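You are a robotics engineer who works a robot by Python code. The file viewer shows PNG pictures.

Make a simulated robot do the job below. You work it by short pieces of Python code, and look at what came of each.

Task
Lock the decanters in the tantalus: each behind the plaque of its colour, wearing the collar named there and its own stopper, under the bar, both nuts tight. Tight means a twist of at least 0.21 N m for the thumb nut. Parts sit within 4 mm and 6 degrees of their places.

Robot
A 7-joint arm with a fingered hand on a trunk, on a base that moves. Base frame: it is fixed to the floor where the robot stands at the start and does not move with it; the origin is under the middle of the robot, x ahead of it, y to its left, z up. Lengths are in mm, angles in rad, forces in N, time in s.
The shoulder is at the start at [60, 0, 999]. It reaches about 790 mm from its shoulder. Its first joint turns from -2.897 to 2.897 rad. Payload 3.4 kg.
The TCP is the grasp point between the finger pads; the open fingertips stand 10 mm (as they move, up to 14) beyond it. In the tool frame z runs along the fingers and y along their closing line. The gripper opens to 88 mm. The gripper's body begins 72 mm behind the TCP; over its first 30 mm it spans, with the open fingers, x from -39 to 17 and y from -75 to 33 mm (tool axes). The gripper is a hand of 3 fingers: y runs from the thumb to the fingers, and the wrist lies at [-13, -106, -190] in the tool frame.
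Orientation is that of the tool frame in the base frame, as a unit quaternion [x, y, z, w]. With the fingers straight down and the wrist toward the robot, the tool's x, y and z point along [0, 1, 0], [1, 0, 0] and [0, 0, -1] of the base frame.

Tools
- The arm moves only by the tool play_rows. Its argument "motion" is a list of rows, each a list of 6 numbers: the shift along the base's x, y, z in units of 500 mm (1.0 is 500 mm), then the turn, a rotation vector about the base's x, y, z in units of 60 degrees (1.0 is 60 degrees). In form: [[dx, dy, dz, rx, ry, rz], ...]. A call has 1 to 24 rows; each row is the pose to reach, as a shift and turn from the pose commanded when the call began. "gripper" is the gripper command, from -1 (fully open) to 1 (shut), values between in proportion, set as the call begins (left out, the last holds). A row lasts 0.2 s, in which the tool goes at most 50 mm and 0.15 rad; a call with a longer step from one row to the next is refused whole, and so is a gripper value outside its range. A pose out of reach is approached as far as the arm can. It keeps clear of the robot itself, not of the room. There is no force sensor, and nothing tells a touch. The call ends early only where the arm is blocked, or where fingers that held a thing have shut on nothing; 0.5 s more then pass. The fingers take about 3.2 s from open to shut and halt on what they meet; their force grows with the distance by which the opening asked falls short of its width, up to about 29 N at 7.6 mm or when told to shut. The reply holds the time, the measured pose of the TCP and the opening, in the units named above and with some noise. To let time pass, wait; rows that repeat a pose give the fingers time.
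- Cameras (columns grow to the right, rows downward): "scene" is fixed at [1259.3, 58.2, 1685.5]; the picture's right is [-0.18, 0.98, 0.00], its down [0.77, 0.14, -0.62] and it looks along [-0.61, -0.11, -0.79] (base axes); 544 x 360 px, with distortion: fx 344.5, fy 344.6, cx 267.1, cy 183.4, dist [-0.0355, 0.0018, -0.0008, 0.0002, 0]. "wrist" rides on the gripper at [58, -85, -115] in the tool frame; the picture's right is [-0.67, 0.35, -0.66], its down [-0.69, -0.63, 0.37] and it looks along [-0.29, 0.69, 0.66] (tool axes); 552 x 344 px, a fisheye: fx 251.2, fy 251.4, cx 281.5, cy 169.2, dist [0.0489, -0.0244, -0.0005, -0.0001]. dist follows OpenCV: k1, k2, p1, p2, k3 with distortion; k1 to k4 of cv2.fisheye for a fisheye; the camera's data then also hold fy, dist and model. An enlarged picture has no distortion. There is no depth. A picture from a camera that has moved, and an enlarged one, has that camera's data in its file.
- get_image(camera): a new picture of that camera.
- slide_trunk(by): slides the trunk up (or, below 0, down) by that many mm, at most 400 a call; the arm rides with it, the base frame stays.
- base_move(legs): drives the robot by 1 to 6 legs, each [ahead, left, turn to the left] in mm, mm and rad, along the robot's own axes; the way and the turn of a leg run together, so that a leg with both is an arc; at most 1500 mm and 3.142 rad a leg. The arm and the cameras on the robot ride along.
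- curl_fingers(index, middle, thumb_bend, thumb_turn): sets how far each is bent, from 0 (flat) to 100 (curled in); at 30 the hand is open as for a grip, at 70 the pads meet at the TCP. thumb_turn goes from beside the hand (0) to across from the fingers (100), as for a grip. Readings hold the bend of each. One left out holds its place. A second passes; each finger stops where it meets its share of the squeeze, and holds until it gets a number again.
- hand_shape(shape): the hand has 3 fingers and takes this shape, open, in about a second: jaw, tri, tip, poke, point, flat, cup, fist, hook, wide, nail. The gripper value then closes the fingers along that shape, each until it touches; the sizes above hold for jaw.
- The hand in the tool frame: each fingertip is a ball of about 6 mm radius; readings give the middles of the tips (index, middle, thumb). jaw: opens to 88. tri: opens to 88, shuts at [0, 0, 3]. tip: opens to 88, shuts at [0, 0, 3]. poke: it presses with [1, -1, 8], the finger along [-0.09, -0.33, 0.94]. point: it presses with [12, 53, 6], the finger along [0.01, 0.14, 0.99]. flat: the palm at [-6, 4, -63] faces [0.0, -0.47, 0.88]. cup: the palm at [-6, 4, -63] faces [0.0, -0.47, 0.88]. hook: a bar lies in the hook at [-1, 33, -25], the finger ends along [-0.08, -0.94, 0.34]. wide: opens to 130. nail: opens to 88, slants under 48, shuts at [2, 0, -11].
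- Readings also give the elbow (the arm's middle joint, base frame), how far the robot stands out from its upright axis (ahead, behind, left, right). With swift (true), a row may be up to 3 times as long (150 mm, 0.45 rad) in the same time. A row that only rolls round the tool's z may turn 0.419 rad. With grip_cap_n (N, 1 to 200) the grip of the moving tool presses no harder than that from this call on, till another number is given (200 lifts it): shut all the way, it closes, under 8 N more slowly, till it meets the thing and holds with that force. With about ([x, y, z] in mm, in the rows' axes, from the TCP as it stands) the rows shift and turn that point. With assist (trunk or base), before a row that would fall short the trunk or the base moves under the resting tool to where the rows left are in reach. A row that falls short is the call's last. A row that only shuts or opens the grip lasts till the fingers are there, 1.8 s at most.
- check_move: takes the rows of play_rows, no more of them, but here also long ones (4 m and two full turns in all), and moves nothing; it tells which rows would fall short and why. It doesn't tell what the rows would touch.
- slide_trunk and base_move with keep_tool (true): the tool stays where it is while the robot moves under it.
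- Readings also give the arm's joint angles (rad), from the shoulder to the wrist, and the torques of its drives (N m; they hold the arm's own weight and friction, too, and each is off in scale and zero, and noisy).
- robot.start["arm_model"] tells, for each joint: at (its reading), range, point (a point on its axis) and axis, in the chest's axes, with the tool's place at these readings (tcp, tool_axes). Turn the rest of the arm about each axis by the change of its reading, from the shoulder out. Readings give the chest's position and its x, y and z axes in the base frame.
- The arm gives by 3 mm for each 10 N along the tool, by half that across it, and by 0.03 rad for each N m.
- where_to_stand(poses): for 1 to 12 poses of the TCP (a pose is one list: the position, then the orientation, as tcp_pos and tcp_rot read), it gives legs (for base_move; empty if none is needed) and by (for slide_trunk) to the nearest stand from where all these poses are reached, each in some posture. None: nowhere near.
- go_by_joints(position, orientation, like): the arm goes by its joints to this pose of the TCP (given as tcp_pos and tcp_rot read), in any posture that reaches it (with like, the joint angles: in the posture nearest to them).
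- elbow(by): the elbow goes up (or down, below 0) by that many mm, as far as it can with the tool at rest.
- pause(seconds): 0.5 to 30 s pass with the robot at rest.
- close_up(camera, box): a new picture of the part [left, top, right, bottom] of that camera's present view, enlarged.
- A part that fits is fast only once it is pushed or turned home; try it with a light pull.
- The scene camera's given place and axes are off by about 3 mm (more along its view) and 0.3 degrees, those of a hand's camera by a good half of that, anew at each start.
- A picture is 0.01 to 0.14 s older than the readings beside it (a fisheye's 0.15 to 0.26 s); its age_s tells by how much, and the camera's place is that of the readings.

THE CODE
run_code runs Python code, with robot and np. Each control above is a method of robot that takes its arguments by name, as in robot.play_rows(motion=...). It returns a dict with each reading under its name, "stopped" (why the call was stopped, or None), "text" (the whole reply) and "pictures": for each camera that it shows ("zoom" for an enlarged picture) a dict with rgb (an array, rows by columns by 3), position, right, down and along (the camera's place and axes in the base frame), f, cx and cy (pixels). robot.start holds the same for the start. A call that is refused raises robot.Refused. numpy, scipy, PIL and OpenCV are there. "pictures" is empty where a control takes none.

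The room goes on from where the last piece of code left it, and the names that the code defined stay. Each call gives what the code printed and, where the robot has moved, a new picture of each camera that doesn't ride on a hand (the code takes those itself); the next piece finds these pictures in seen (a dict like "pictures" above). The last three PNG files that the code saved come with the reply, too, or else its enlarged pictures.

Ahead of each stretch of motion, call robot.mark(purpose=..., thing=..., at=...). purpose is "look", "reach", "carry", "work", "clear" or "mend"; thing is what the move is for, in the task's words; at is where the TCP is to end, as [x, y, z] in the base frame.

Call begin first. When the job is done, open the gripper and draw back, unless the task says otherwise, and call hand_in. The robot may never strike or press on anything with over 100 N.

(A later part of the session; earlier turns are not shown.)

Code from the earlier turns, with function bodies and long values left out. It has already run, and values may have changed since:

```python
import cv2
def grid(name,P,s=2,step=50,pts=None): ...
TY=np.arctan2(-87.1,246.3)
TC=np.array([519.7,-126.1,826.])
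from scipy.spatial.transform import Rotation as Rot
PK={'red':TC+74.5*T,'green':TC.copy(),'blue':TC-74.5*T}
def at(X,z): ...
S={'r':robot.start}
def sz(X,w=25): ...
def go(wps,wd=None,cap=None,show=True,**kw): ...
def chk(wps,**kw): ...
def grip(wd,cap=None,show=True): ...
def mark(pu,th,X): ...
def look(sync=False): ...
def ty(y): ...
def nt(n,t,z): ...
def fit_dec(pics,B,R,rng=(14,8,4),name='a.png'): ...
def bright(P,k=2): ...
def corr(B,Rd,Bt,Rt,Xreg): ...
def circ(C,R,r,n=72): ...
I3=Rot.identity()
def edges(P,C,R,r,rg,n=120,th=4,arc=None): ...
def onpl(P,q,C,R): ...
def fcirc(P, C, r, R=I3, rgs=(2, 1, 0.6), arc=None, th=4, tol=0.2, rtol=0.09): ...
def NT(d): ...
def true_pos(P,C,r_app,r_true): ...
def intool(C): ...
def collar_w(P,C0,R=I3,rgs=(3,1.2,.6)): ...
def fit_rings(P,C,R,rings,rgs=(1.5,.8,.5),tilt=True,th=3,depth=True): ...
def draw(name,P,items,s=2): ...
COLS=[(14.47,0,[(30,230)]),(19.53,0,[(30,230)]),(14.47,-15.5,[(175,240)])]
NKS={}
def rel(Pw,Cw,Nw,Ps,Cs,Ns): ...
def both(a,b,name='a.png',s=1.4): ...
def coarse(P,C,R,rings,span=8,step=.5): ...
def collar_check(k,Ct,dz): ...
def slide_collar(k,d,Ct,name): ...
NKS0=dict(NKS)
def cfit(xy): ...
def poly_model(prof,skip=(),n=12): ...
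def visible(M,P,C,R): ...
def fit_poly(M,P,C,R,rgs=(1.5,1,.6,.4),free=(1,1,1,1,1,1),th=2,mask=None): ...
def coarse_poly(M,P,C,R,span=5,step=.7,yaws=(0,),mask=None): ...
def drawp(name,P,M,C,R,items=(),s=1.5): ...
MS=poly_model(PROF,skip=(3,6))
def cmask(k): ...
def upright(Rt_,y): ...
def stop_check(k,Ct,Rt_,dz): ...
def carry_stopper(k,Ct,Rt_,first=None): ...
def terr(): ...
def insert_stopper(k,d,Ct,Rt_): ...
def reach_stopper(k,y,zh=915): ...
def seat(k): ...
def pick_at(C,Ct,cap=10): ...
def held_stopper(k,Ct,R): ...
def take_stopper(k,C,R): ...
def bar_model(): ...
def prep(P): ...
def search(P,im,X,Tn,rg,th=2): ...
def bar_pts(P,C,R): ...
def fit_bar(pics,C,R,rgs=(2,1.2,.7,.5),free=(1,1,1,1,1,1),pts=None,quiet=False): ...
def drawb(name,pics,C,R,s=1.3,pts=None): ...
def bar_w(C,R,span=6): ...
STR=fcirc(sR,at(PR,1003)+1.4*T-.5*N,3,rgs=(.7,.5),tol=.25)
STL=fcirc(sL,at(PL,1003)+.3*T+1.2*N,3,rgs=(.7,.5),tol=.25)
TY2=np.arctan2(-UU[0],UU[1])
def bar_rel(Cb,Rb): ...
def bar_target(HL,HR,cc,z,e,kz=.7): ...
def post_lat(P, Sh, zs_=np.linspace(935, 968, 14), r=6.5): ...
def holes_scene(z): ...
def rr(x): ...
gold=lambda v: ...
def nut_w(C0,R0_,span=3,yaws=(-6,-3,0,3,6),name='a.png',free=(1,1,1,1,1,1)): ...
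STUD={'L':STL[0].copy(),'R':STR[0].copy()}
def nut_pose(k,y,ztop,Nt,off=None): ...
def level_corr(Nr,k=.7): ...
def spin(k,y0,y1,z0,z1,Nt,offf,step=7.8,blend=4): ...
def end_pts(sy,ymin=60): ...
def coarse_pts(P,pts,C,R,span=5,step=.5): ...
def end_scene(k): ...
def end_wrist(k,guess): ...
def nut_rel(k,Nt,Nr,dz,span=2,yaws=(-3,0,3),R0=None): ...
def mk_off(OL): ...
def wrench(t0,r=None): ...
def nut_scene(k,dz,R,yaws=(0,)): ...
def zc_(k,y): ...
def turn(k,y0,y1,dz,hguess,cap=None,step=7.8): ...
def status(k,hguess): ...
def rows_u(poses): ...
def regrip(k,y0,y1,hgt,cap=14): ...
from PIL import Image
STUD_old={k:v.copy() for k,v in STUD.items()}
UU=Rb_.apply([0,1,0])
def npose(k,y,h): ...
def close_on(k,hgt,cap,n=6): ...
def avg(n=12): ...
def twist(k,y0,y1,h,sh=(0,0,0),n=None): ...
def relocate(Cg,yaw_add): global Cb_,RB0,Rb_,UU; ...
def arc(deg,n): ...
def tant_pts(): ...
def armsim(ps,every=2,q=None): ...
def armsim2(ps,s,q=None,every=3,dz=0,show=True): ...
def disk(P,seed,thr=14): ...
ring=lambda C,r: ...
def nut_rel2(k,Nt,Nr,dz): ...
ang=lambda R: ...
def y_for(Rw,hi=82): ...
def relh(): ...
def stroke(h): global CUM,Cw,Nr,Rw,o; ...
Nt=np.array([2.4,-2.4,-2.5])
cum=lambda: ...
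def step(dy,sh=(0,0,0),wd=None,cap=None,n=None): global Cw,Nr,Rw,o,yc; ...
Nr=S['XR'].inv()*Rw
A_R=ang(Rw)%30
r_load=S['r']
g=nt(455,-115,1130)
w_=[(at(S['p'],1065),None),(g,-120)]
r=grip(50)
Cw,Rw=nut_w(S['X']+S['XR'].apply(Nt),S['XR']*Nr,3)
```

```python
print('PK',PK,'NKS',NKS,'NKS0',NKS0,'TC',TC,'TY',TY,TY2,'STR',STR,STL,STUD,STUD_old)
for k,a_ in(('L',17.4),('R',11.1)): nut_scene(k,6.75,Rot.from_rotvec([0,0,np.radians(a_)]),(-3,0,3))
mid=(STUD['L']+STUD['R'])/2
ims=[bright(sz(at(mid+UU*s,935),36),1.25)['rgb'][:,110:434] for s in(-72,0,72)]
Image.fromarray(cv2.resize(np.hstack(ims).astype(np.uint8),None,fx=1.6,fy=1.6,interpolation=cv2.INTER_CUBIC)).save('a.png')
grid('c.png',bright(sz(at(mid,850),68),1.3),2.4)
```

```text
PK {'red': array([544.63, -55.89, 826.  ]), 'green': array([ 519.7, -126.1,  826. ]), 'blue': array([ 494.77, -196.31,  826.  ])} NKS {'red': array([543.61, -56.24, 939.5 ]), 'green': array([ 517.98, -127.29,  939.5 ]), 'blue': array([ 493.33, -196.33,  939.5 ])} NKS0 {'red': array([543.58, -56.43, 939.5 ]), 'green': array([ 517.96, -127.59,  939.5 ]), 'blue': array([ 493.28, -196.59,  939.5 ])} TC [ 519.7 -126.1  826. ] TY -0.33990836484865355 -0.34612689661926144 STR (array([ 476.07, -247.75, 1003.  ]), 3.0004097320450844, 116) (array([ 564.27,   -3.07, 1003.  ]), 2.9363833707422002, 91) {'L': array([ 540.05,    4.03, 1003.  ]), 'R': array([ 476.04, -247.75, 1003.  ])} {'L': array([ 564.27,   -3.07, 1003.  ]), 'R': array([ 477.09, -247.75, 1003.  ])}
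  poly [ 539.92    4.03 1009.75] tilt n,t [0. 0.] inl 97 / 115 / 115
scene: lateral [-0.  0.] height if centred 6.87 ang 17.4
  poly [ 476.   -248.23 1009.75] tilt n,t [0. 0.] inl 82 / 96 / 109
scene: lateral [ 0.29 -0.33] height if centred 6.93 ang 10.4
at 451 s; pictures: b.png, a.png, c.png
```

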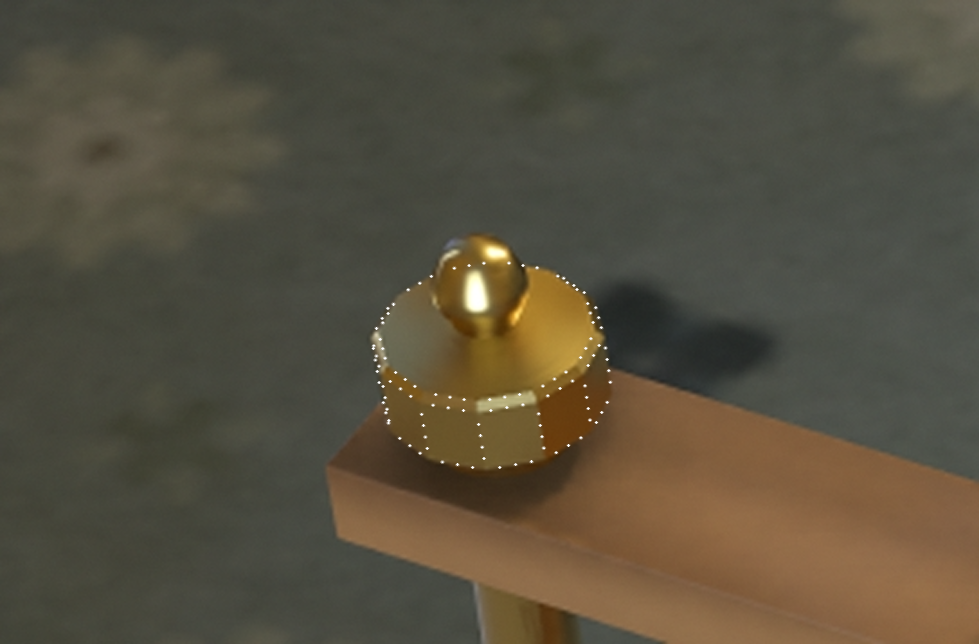

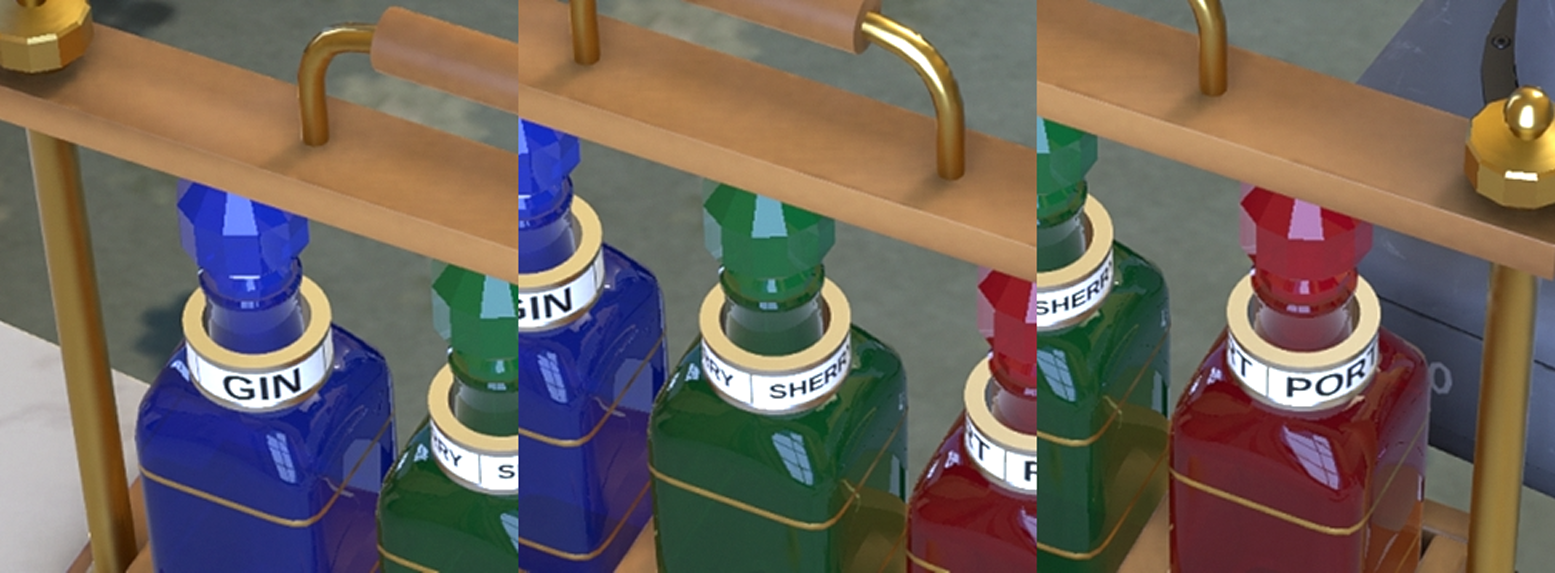

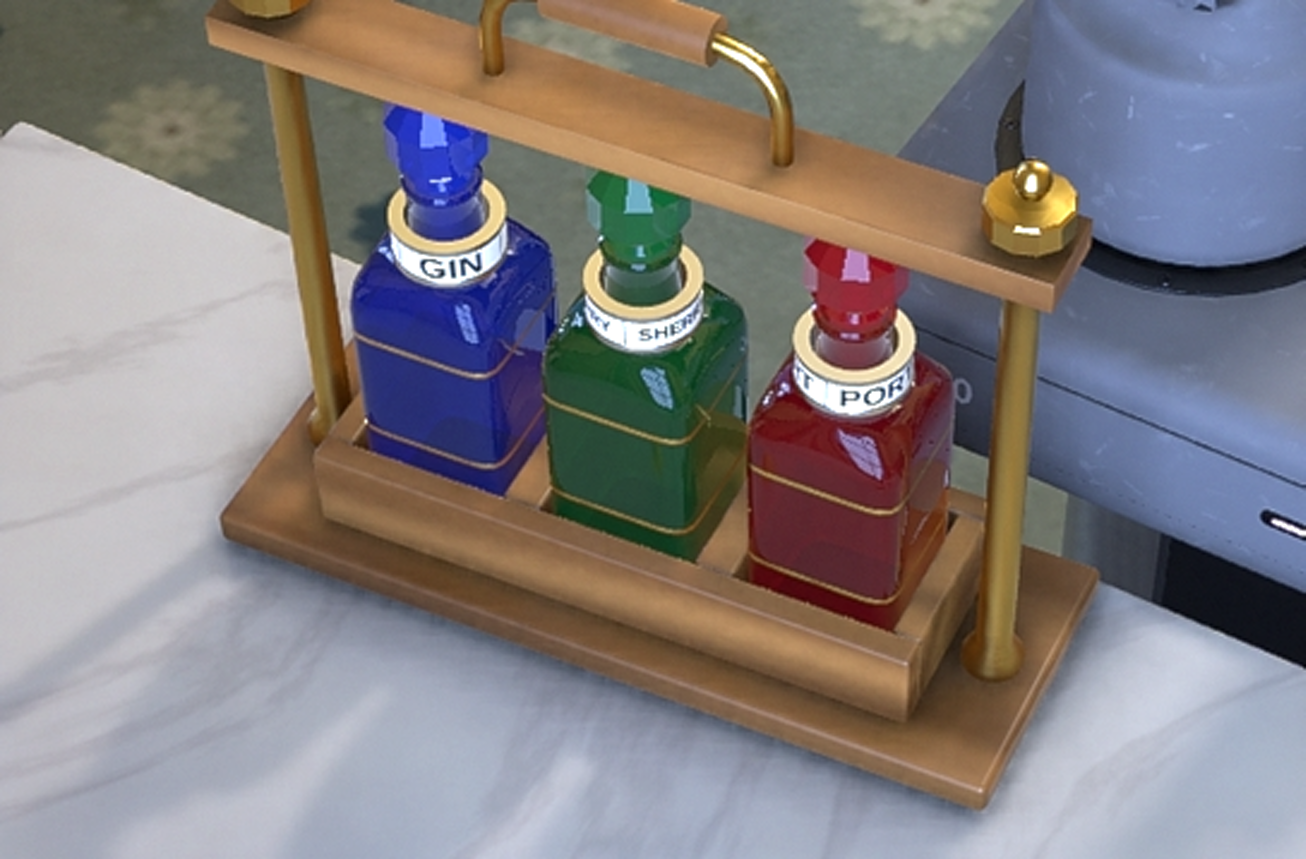

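```python
o0=(STR[0]+STL[0])/2;v0=STL[0]-STR[0];v1=STUD['L']-STUD['R'];th=np.arctan2(v1[1],v1[0])-np.arctan2(v0[1],v0[0]);Rt2=Rot.from_rotvec([0,0,th])
print('tantalus moved',NT(mid-o0),'turned',np.degrees(th))
tf=lambda X:mid+Rt2.apply(X-o0)
pics=[]
for k in('red','green','blue'):
    n_=tf(NKS[k]);b=sz(n_+[0,0,0],27)
    C0,R0_=coarse_poly(MS,b,n_+[0,0,37],I3,3,.5,range(0,30,3),mask=cmask(k));Cs,Rs=fit_poly(MS,b,C0,R0_,rgs=(1.2,.8,.6),free=(1,1,0,0,0,1),mask=cmask(k))
    best=None
    Cc,_=fit_rings(b,coarse(b,n_+[0,0,-15],I3,COLS,7),I3,COLS,tilt=False,depth=False,rgs=(1.2,.8,.5))
    print(k,'stopper off',NT(Cs-n_-[0,0,37]),'collar off',NT(Cc-n_))
    B,Rd=fit_dec([sz(at(n_,865),40)],at(tf(PK[k]),790),Rot.from_rotvec([0,0,TY+th]),rng=(12,6,3),name='c.png');print('  body off',NT(B+Rd.apply([0,0,70])-at(tf(PK[k]),860)),'want yaw',np.degrees(TY+th))
    grid('a.png',bright(b,1.3),1.6,pts=ring(n_,12.5)+ring(Cc,19));pics.append(np.array(Image.open('a.png'))[:,190:680])
Image.fromarray(np.hstack(pics)).save('a.png');print(COLS)
s1=robot.get_image(camera='scene')['pictures']['scene']['rgb'];Image.fromarray(np.hstack([robot.start['pictures']['scene']['rgb'],s1])).resize((1632,540)).save('b.png')
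```

```text
tantalus moved [-12.62  -0.71  -0.  ] turned 5.561631068020369
  poly [525.1  -49.91 976.5 ] tilt n,t [0. 0.] inl 96 / 154 / 262
  fit [524.09 -50.22 924.5 ] tilt n,t [0. 0.] inl 96 / 106
red stopper off [0.13 0.93 0.  ] collar off [ -0.72   0.31 -15.  ]
bottom [515.09 -51.32 775.66] yaw -15.28 tilt n,t deg [-0.85 -0.26] n [44] med 0.03
  body off [-10.64  -4.81 -14.35] want yaw -13.913683659000426
  poly [ 507.45 -123.51  976.5 ] tilt n,t [0. 0.] inl 82 / 112 / 269
  fit [ 508.24 -122.96  924.5 ] tilt n,t [0. 0.] inl 95 / 108
green stopper off [1.18 0.88 0.  ] collar off [  1.74   1.66 -15.  ]
bottom [ 501.81 -124.91  782.67] yaw -14.39 tilt n,t deg [-0.45  0.04] n [41] med 0.03
  body off [-5.27 -4.08 -7.34] want yaw -13.913683659000426
  poly [ 489.49 -194.24  976.5 ] tilt n,t [0. 0.] inl 103 / 155 / 279
  fit [ 490.08 -193.53  924.5 ] tilt n,t [0. 0.] inl 104 / 109
blue stopper off [0.95 1.19 0.  ] collar off [  1.26   2.06 -15.  ]
bottom [ 479.71 -197.34  776.99] yaw -14.54 tilt n,t deg [-0.81 -0.48] n [46] med 0.06
  body off [ -9.51  -6.23 -13.02] want yaw -13.913683659000426
[(14.47, 0, [(30, 230)]), (19.53, 0, [(30, 230)]), (14.47, -15.5, [(175, 240)])]
at 458 s; pictures: c.png, a.png, b.png
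```

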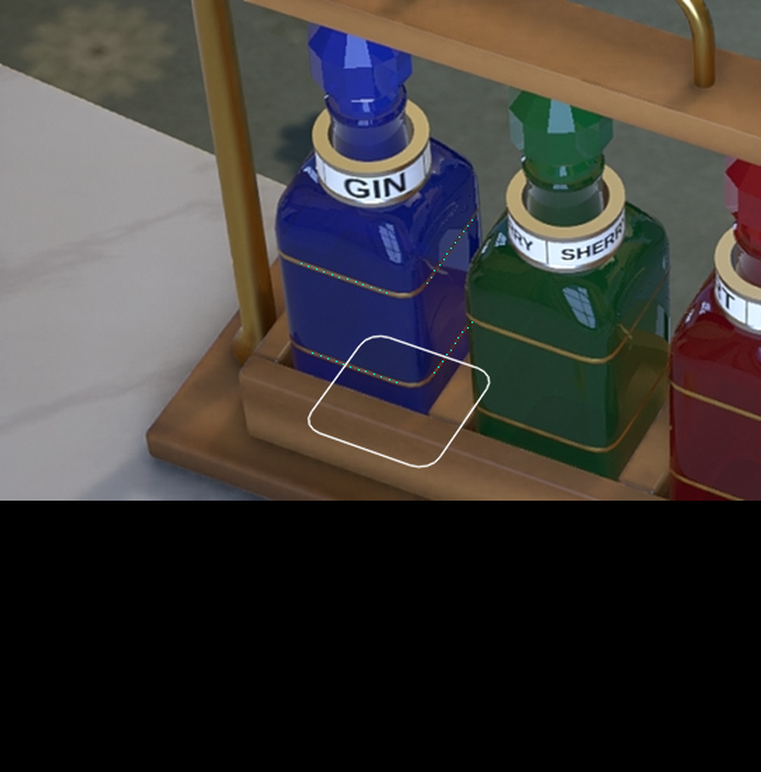

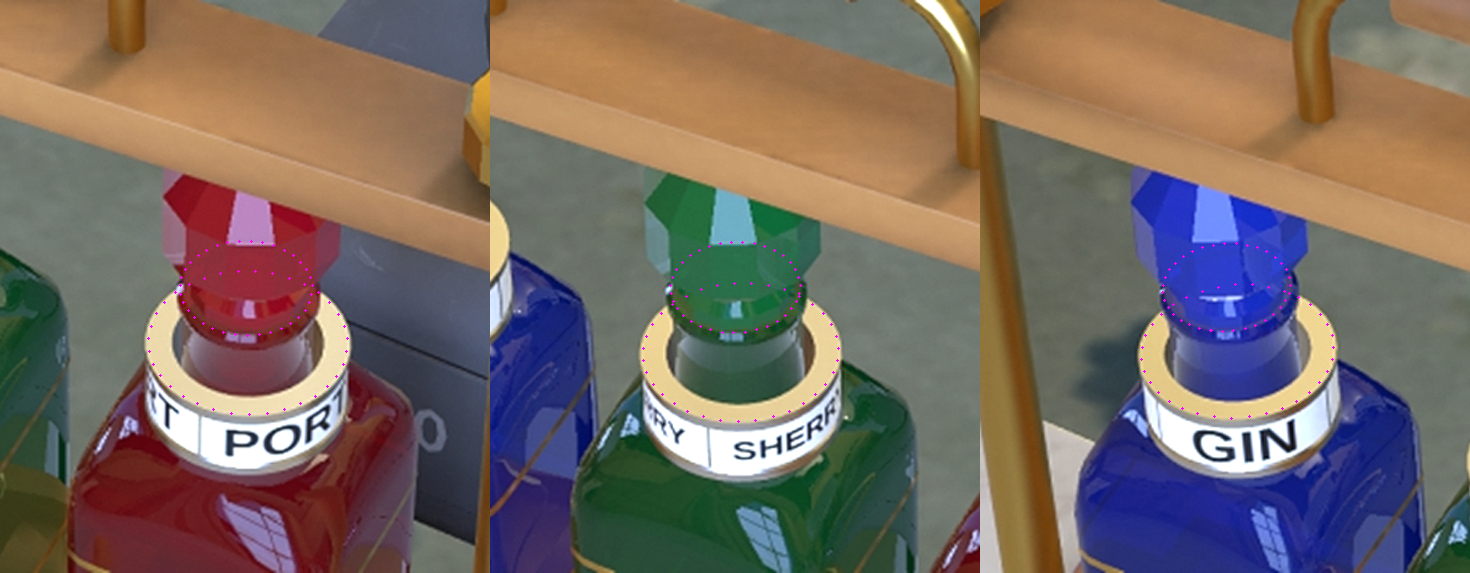

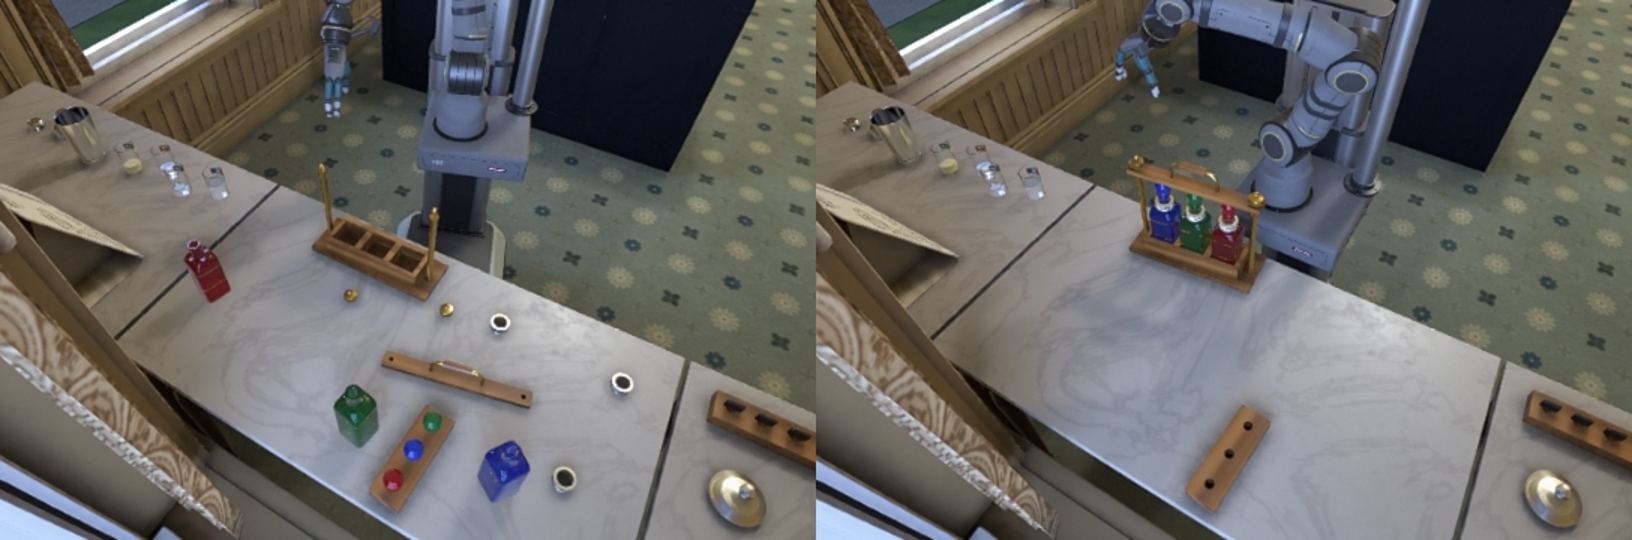

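Request:
hand_in()

```text
Handed in.
```

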